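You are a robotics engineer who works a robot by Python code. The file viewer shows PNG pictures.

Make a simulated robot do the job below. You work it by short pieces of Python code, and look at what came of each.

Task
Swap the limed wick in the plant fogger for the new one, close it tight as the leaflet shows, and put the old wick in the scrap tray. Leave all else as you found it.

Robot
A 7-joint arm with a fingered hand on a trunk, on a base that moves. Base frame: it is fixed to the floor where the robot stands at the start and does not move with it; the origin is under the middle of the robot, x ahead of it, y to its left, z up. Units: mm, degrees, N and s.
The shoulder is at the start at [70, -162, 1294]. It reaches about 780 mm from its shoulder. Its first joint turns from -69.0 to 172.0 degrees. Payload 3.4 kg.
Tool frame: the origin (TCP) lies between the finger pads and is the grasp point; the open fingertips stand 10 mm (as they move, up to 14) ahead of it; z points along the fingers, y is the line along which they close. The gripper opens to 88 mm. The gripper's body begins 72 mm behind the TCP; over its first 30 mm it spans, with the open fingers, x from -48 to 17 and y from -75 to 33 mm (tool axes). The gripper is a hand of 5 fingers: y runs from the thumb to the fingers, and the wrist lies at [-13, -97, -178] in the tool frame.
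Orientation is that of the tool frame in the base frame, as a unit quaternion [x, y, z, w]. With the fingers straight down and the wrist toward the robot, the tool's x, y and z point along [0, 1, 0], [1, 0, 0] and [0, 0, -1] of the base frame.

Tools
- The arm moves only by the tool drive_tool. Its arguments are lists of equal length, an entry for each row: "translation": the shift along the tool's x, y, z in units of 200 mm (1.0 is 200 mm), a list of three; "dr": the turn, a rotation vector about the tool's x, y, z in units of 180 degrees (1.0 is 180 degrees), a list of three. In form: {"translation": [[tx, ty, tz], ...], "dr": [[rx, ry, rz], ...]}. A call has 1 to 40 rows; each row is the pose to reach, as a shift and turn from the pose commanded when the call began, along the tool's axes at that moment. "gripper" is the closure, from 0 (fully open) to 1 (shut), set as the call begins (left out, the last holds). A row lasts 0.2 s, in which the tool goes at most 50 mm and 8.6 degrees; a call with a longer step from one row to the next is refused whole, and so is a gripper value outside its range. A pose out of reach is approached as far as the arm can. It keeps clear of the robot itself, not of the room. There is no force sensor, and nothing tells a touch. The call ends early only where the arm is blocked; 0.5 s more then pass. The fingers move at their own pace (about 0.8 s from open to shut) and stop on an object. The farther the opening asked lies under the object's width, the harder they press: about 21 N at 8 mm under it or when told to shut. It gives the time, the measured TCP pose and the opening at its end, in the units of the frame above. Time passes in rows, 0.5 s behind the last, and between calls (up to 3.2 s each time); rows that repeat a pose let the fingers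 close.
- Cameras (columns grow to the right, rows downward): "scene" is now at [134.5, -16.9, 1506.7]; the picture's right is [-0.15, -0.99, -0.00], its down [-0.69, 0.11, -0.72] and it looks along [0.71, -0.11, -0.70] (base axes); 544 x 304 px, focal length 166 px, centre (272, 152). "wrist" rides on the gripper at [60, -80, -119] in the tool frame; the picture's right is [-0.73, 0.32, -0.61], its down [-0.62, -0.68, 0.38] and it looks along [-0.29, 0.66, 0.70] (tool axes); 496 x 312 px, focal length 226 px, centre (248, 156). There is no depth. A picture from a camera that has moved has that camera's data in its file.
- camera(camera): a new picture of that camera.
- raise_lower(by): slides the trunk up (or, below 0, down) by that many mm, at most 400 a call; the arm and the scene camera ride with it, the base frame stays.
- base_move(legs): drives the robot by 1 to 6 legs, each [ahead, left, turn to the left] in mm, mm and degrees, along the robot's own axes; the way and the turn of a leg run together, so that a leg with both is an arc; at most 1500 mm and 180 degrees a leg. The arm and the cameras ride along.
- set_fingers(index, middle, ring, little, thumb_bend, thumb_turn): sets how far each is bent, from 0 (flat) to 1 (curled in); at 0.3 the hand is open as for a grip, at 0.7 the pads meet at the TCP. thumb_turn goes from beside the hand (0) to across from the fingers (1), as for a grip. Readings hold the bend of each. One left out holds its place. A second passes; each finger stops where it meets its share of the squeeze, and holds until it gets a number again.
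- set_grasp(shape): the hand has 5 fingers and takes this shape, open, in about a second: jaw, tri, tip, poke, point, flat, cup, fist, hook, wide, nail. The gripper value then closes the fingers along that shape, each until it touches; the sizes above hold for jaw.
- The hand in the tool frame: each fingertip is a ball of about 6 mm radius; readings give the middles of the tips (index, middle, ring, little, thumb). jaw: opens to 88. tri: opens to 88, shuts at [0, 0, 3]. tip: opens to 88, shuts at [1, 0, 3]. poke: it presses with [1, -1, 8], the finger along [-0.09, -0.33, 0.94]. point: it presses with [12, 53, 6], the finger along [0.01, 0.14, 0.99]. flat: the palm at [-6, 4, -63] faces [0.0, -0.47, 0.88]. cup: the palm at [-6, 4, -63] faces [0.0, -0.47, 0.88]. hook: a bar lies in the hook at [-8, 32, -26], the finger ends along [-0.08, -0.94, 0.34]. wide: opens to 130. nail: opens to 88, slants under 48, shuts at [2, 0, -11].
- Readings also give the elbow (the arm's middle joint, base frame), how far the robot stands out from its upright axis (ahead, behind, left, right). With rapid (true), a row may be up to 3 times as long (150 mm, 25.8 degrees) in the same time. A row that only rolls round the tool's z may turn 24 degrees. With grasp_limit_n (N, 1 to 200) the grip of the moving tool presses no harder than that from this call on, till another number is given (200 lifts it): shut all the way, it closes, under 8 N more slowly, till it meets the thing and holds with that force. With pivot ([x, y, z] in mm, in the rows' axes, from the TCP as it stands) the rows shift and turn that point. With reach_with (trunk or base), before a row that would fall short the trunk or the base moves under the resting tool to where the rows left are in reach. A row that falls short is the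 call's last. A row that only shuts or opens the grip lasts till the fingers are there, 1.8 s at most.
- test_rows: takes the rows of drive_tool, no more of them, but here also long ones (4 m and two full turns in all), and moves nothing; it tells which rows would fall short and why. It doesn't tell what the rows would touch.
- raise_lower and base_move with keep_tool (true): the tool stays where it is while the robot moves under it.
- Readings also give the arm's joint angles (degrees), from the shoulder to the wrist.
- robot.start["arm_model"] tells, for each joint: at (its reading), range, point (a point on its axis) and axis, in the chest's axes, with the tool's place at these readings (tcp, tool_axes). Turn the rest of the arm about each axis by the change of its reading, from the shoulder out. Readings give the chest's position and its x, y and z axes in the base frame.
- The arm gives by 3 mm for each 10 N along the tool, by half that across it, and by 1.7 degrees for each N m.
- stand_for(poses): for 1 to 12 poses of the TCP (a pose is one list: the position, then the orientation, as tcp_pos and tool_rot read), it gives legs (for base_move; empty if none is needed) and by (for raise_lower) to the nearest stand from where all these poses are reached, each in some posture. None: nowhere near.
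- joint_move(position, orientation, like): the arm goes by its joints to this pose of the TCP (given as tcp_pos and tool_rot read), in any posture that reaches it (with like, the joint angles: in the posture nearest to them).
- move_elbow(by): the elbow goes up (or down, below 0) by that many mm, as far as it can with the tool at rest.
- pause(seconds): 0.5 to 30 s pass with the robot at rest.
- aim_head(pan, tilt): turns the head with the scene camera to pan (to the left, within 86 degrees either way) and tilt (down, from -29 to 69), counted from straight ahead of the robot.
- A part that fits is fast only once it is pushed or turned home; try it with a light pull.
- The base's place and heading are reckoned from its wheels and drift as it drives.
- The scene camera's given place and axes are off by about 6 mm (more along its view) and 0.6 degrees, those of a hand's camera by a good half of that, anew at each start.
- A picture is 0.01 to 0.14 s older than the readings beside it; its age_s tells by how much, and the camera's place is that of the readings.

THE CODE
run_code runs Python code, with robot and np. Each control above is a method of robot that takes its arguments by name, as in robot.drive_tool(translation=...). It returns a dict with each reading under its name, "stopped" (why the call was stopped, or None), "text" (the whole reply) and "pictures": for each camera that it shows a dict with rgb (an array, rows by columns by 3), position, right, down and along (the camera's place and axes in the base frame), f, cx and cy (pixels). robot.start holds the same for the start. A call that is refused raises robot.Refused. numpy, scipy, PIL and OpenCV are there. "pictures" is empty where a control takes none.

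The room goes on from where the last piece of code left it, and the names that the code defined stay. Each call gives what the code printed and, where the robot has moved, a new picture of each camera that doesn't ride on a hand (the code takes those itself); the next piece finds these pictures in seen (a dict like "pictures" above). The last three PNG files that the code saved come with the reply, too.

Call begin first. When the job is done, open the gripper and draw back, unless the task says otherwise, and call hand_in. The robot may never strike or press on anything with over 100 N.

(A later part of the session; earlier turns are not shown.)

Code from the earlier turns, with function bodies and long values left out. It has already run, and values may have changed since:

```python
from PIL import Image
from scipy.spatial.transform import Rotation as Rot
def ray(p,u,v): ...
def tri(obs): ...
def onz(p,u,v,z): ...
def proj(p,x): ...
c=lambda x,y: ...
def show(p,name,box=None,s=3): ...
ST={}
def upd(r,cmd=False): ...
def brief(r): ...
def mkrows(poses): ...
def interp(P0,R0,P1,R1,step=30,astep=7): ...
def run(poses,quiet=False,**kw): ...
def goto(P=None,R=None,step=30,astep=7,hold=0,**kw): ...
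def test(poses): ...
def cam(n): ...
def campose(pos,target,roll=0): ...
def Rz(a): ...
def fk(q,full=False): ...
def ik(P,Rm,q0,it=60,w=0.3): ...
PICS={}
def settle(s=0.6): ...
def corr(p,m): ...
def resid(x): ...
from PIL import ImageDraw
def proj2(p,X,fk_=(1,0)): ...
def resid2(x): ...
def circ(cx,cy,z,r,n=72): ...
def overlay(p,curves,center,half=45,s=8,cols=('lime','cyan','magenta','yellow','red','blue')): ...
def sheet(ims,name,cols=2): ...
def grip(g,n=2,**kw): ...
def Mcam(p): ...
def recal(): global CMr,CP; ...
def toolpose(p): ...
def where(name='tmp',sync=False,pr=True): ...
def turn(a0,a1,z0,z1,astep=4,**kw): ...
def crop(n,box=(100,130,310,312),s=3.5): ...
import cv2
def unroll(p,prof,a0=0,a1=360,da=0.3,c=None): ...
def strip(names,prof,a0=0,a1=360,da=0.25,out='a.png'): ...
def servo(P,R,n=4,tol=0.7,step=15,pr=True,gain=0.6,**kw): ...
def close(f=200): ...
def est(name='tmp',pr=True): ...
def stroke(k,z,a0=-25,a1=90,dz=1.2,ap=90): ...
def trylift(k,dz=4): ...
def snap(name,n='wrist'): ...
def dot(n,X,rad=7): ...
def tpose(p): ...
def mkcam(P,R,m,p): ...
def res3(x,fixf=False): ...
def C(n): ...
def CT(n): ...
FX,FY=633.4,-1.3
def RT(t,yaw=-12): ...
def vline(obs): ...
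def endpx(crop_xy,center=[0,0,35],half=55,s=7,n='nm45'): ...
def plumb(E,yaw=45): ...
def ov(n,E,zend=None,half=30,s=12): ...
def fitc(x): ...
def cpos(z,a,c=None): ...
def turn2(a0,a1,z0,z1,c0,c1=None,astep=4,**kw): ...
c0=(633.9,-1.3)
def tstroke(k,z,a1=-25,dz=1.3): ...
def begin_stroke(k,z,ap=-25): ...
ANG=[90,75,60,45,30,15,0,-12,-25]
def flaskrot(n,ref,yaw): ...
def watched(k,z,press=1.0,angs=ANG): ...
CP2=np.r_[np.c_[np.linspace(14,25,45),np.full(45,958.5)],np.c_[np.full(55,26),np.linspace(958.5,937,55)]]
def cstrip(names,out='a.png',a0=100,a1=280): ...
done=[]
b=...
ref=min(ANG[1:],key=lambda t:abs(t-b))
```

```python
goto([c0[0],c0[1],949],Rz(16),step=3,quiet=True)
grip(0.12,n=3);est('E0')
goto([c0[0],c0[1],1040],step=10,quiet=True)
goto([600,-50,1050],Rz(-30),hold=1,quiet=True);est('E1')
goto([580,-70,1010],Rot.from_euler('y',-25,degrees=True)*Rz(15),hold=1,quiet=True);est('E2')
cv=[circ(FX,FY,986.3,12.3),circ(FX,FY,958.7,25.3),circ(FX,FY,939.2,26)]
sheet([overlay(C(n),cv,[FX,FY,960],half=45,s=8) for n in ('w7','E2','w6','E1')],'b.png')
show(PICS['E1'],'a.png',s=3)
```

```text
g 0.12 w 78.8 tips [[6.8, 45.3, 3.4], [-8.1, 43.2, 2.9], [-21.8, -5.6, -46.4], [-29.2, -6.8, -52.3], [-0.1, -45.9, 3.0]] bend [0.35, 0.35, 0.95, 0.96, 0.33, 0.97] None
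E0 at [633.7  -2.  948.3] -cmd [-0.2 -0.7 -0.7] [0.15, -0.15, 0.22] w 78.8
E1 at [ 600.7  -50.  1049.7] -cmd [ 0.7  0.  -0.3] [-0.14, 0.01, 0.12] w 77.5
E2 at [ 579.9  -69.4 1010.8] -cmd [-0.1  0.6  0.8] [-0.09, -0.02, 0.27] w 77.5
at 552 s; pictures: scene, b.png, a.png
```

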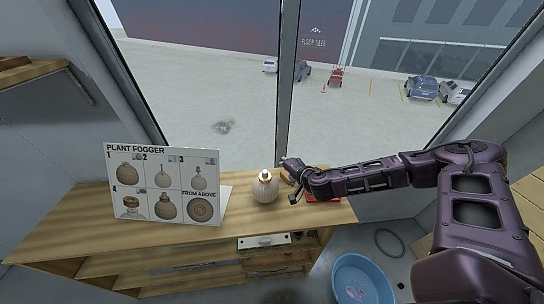

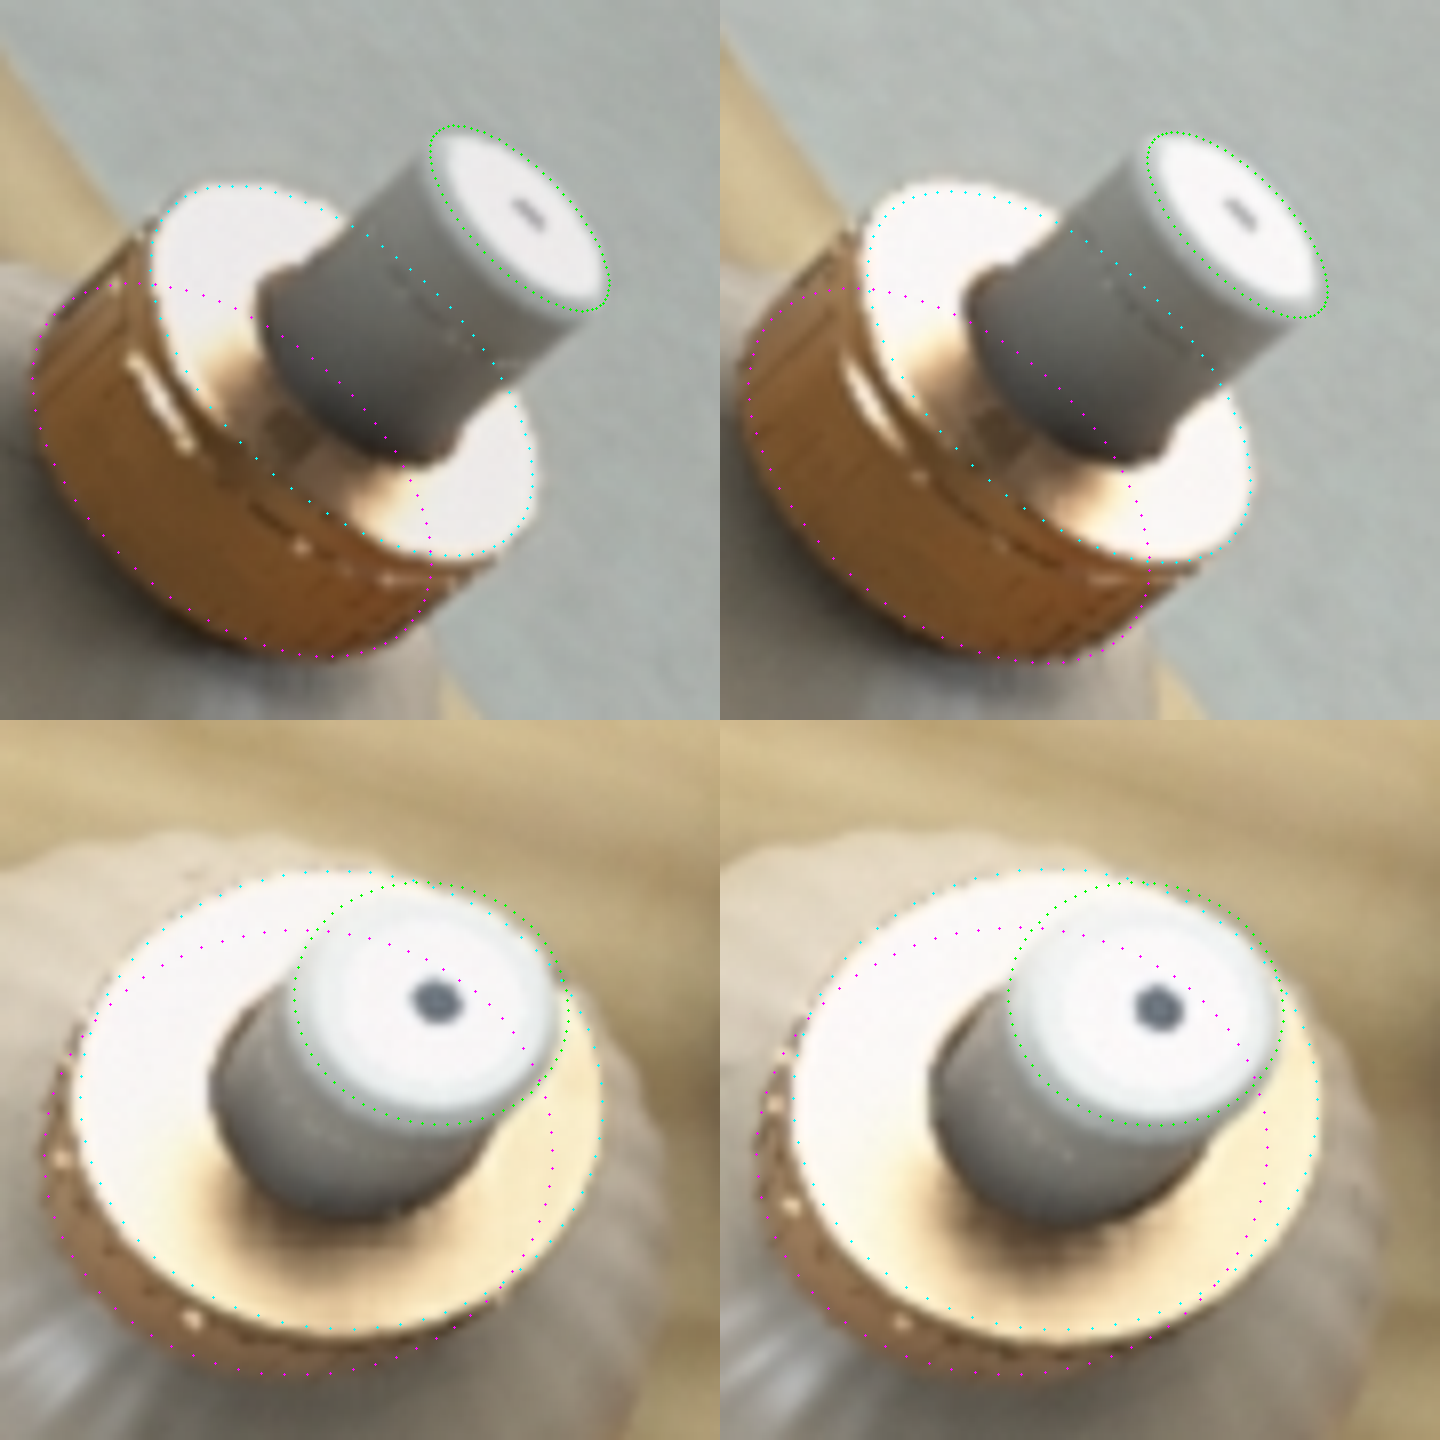

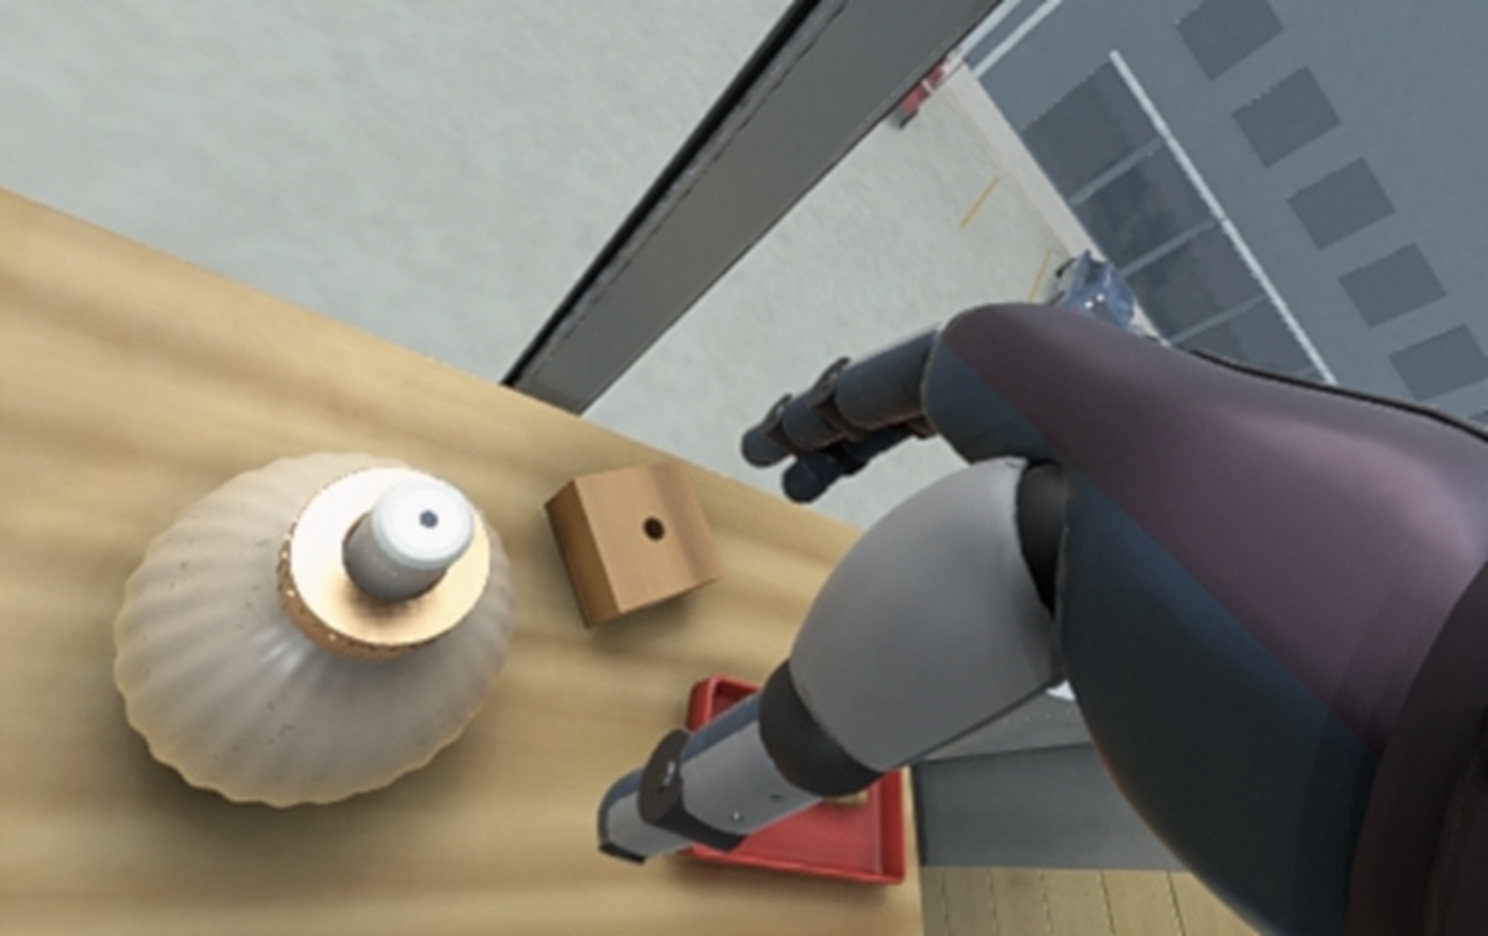

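```python
goto([560,-120,1090],Rz(0),quiet=True,gripper=0.0)
goto([489,-210,1120],Rz(0),hold=1,quiet=True);est('F1')
show(PICS['F1'],'a.png',s=3)
goto([400,-330,1130],Rz(0),hold=1)
r=upd(robot.set_grasp(shape='jaw'));r=upd(robot.pause(seconds=2));print(r['width'])
show(cam('scene'),'b.png',(90,120,380,260),5)
```

```text
F1 at [ 489.6 -210.7 1119.8] -cmd [ 0.6 -0.7 -0.2] [-0.02, 0.25, 0.4] w 86.7
t 557.5 stop None tcp [401.3, -330.0, 1129.1] rot [0.705, 0.709, -0.002, -0.001] w 86.7 J [111.8, 112.7, -94.6, 121.0, 85.4, -71.3, 8.4]
   err [ 1.3  0.  -0.9] [-0.1  0.2  0.3]
88.0
at 560 s; pictures: scene, a.png, b.png
```

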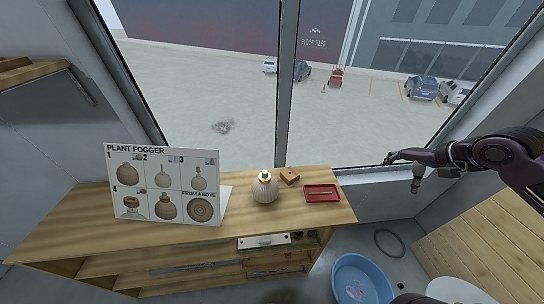

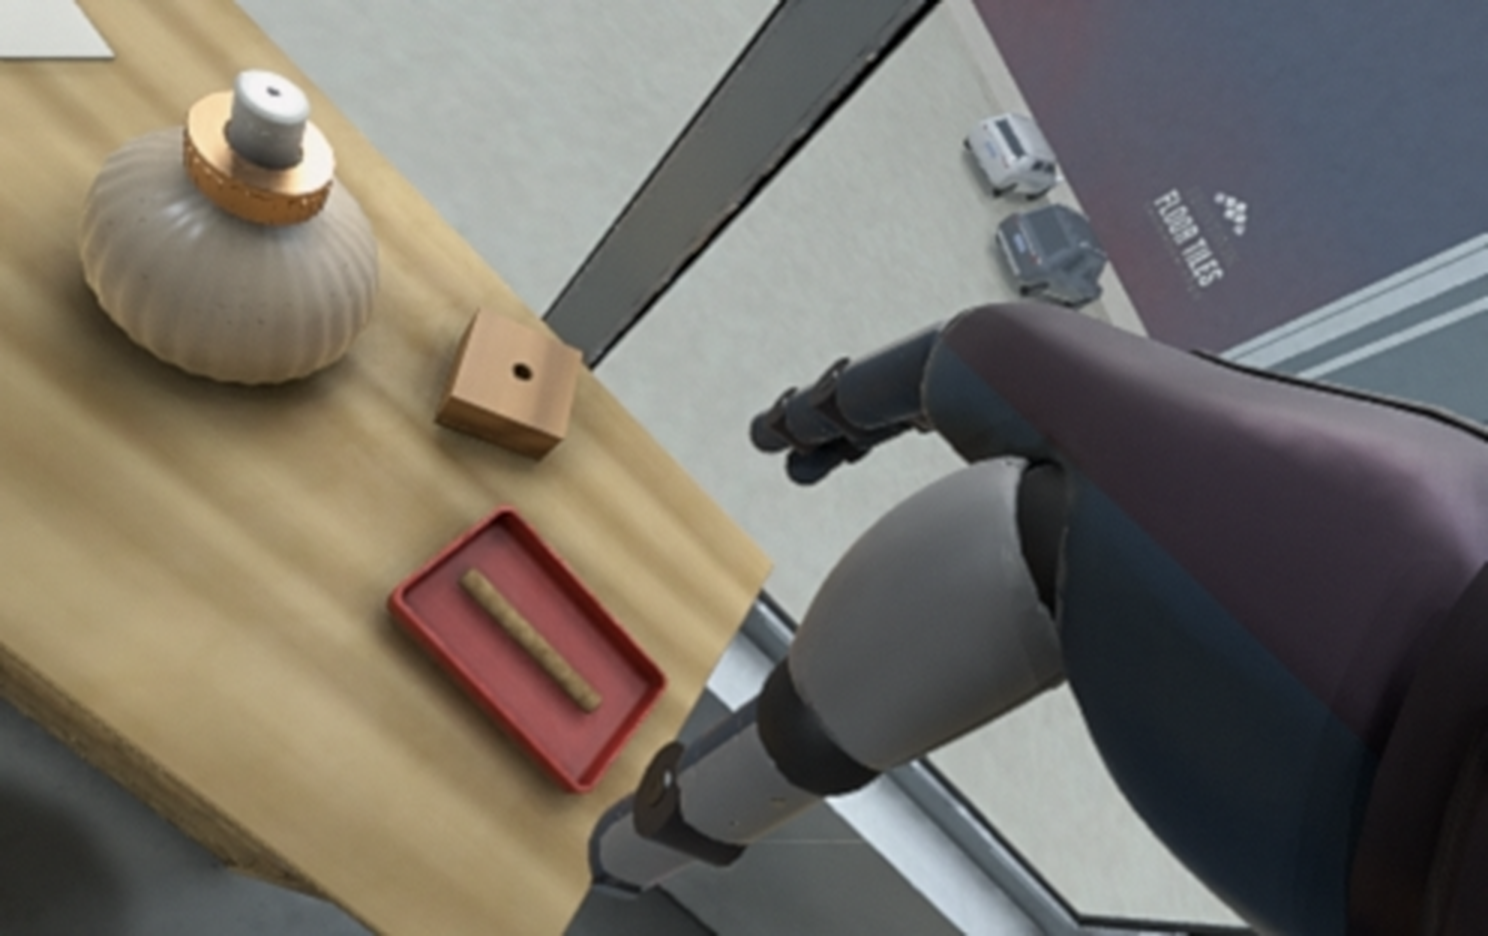

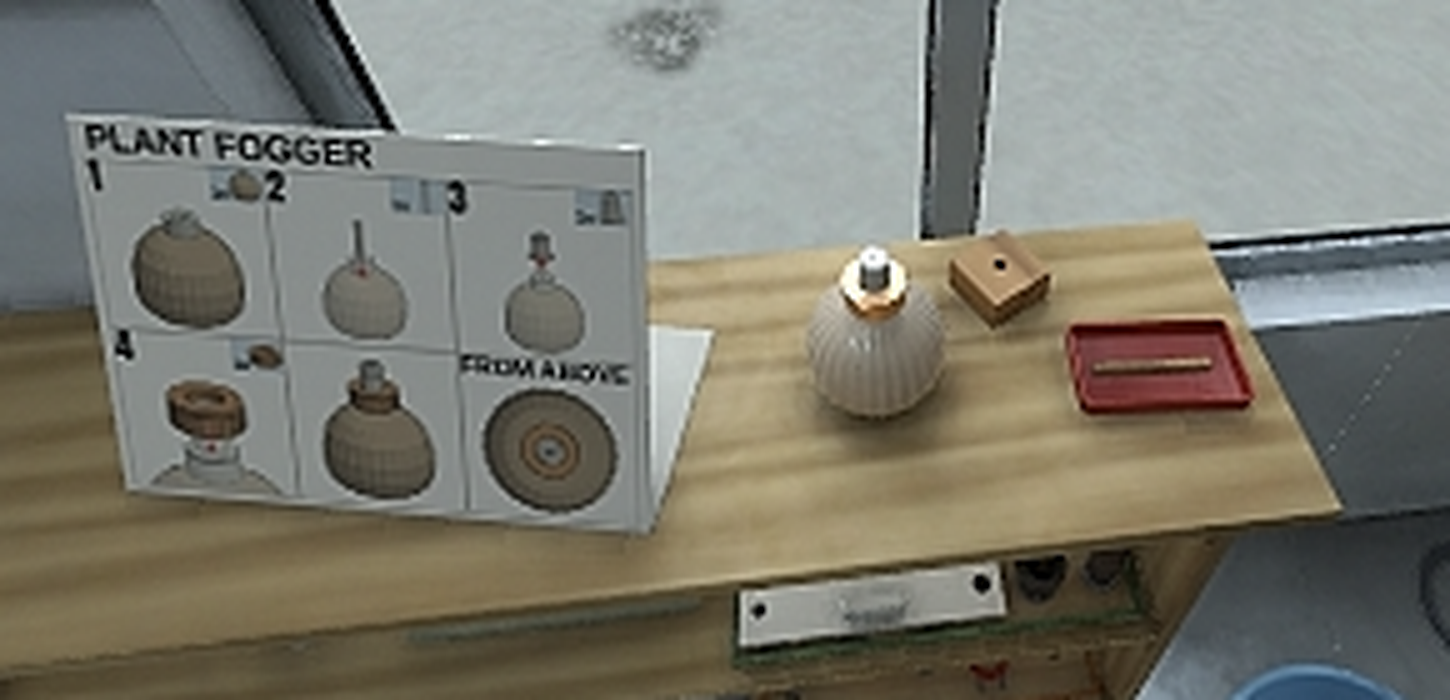

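Request:
hand_in()

```text
Handed in.
```

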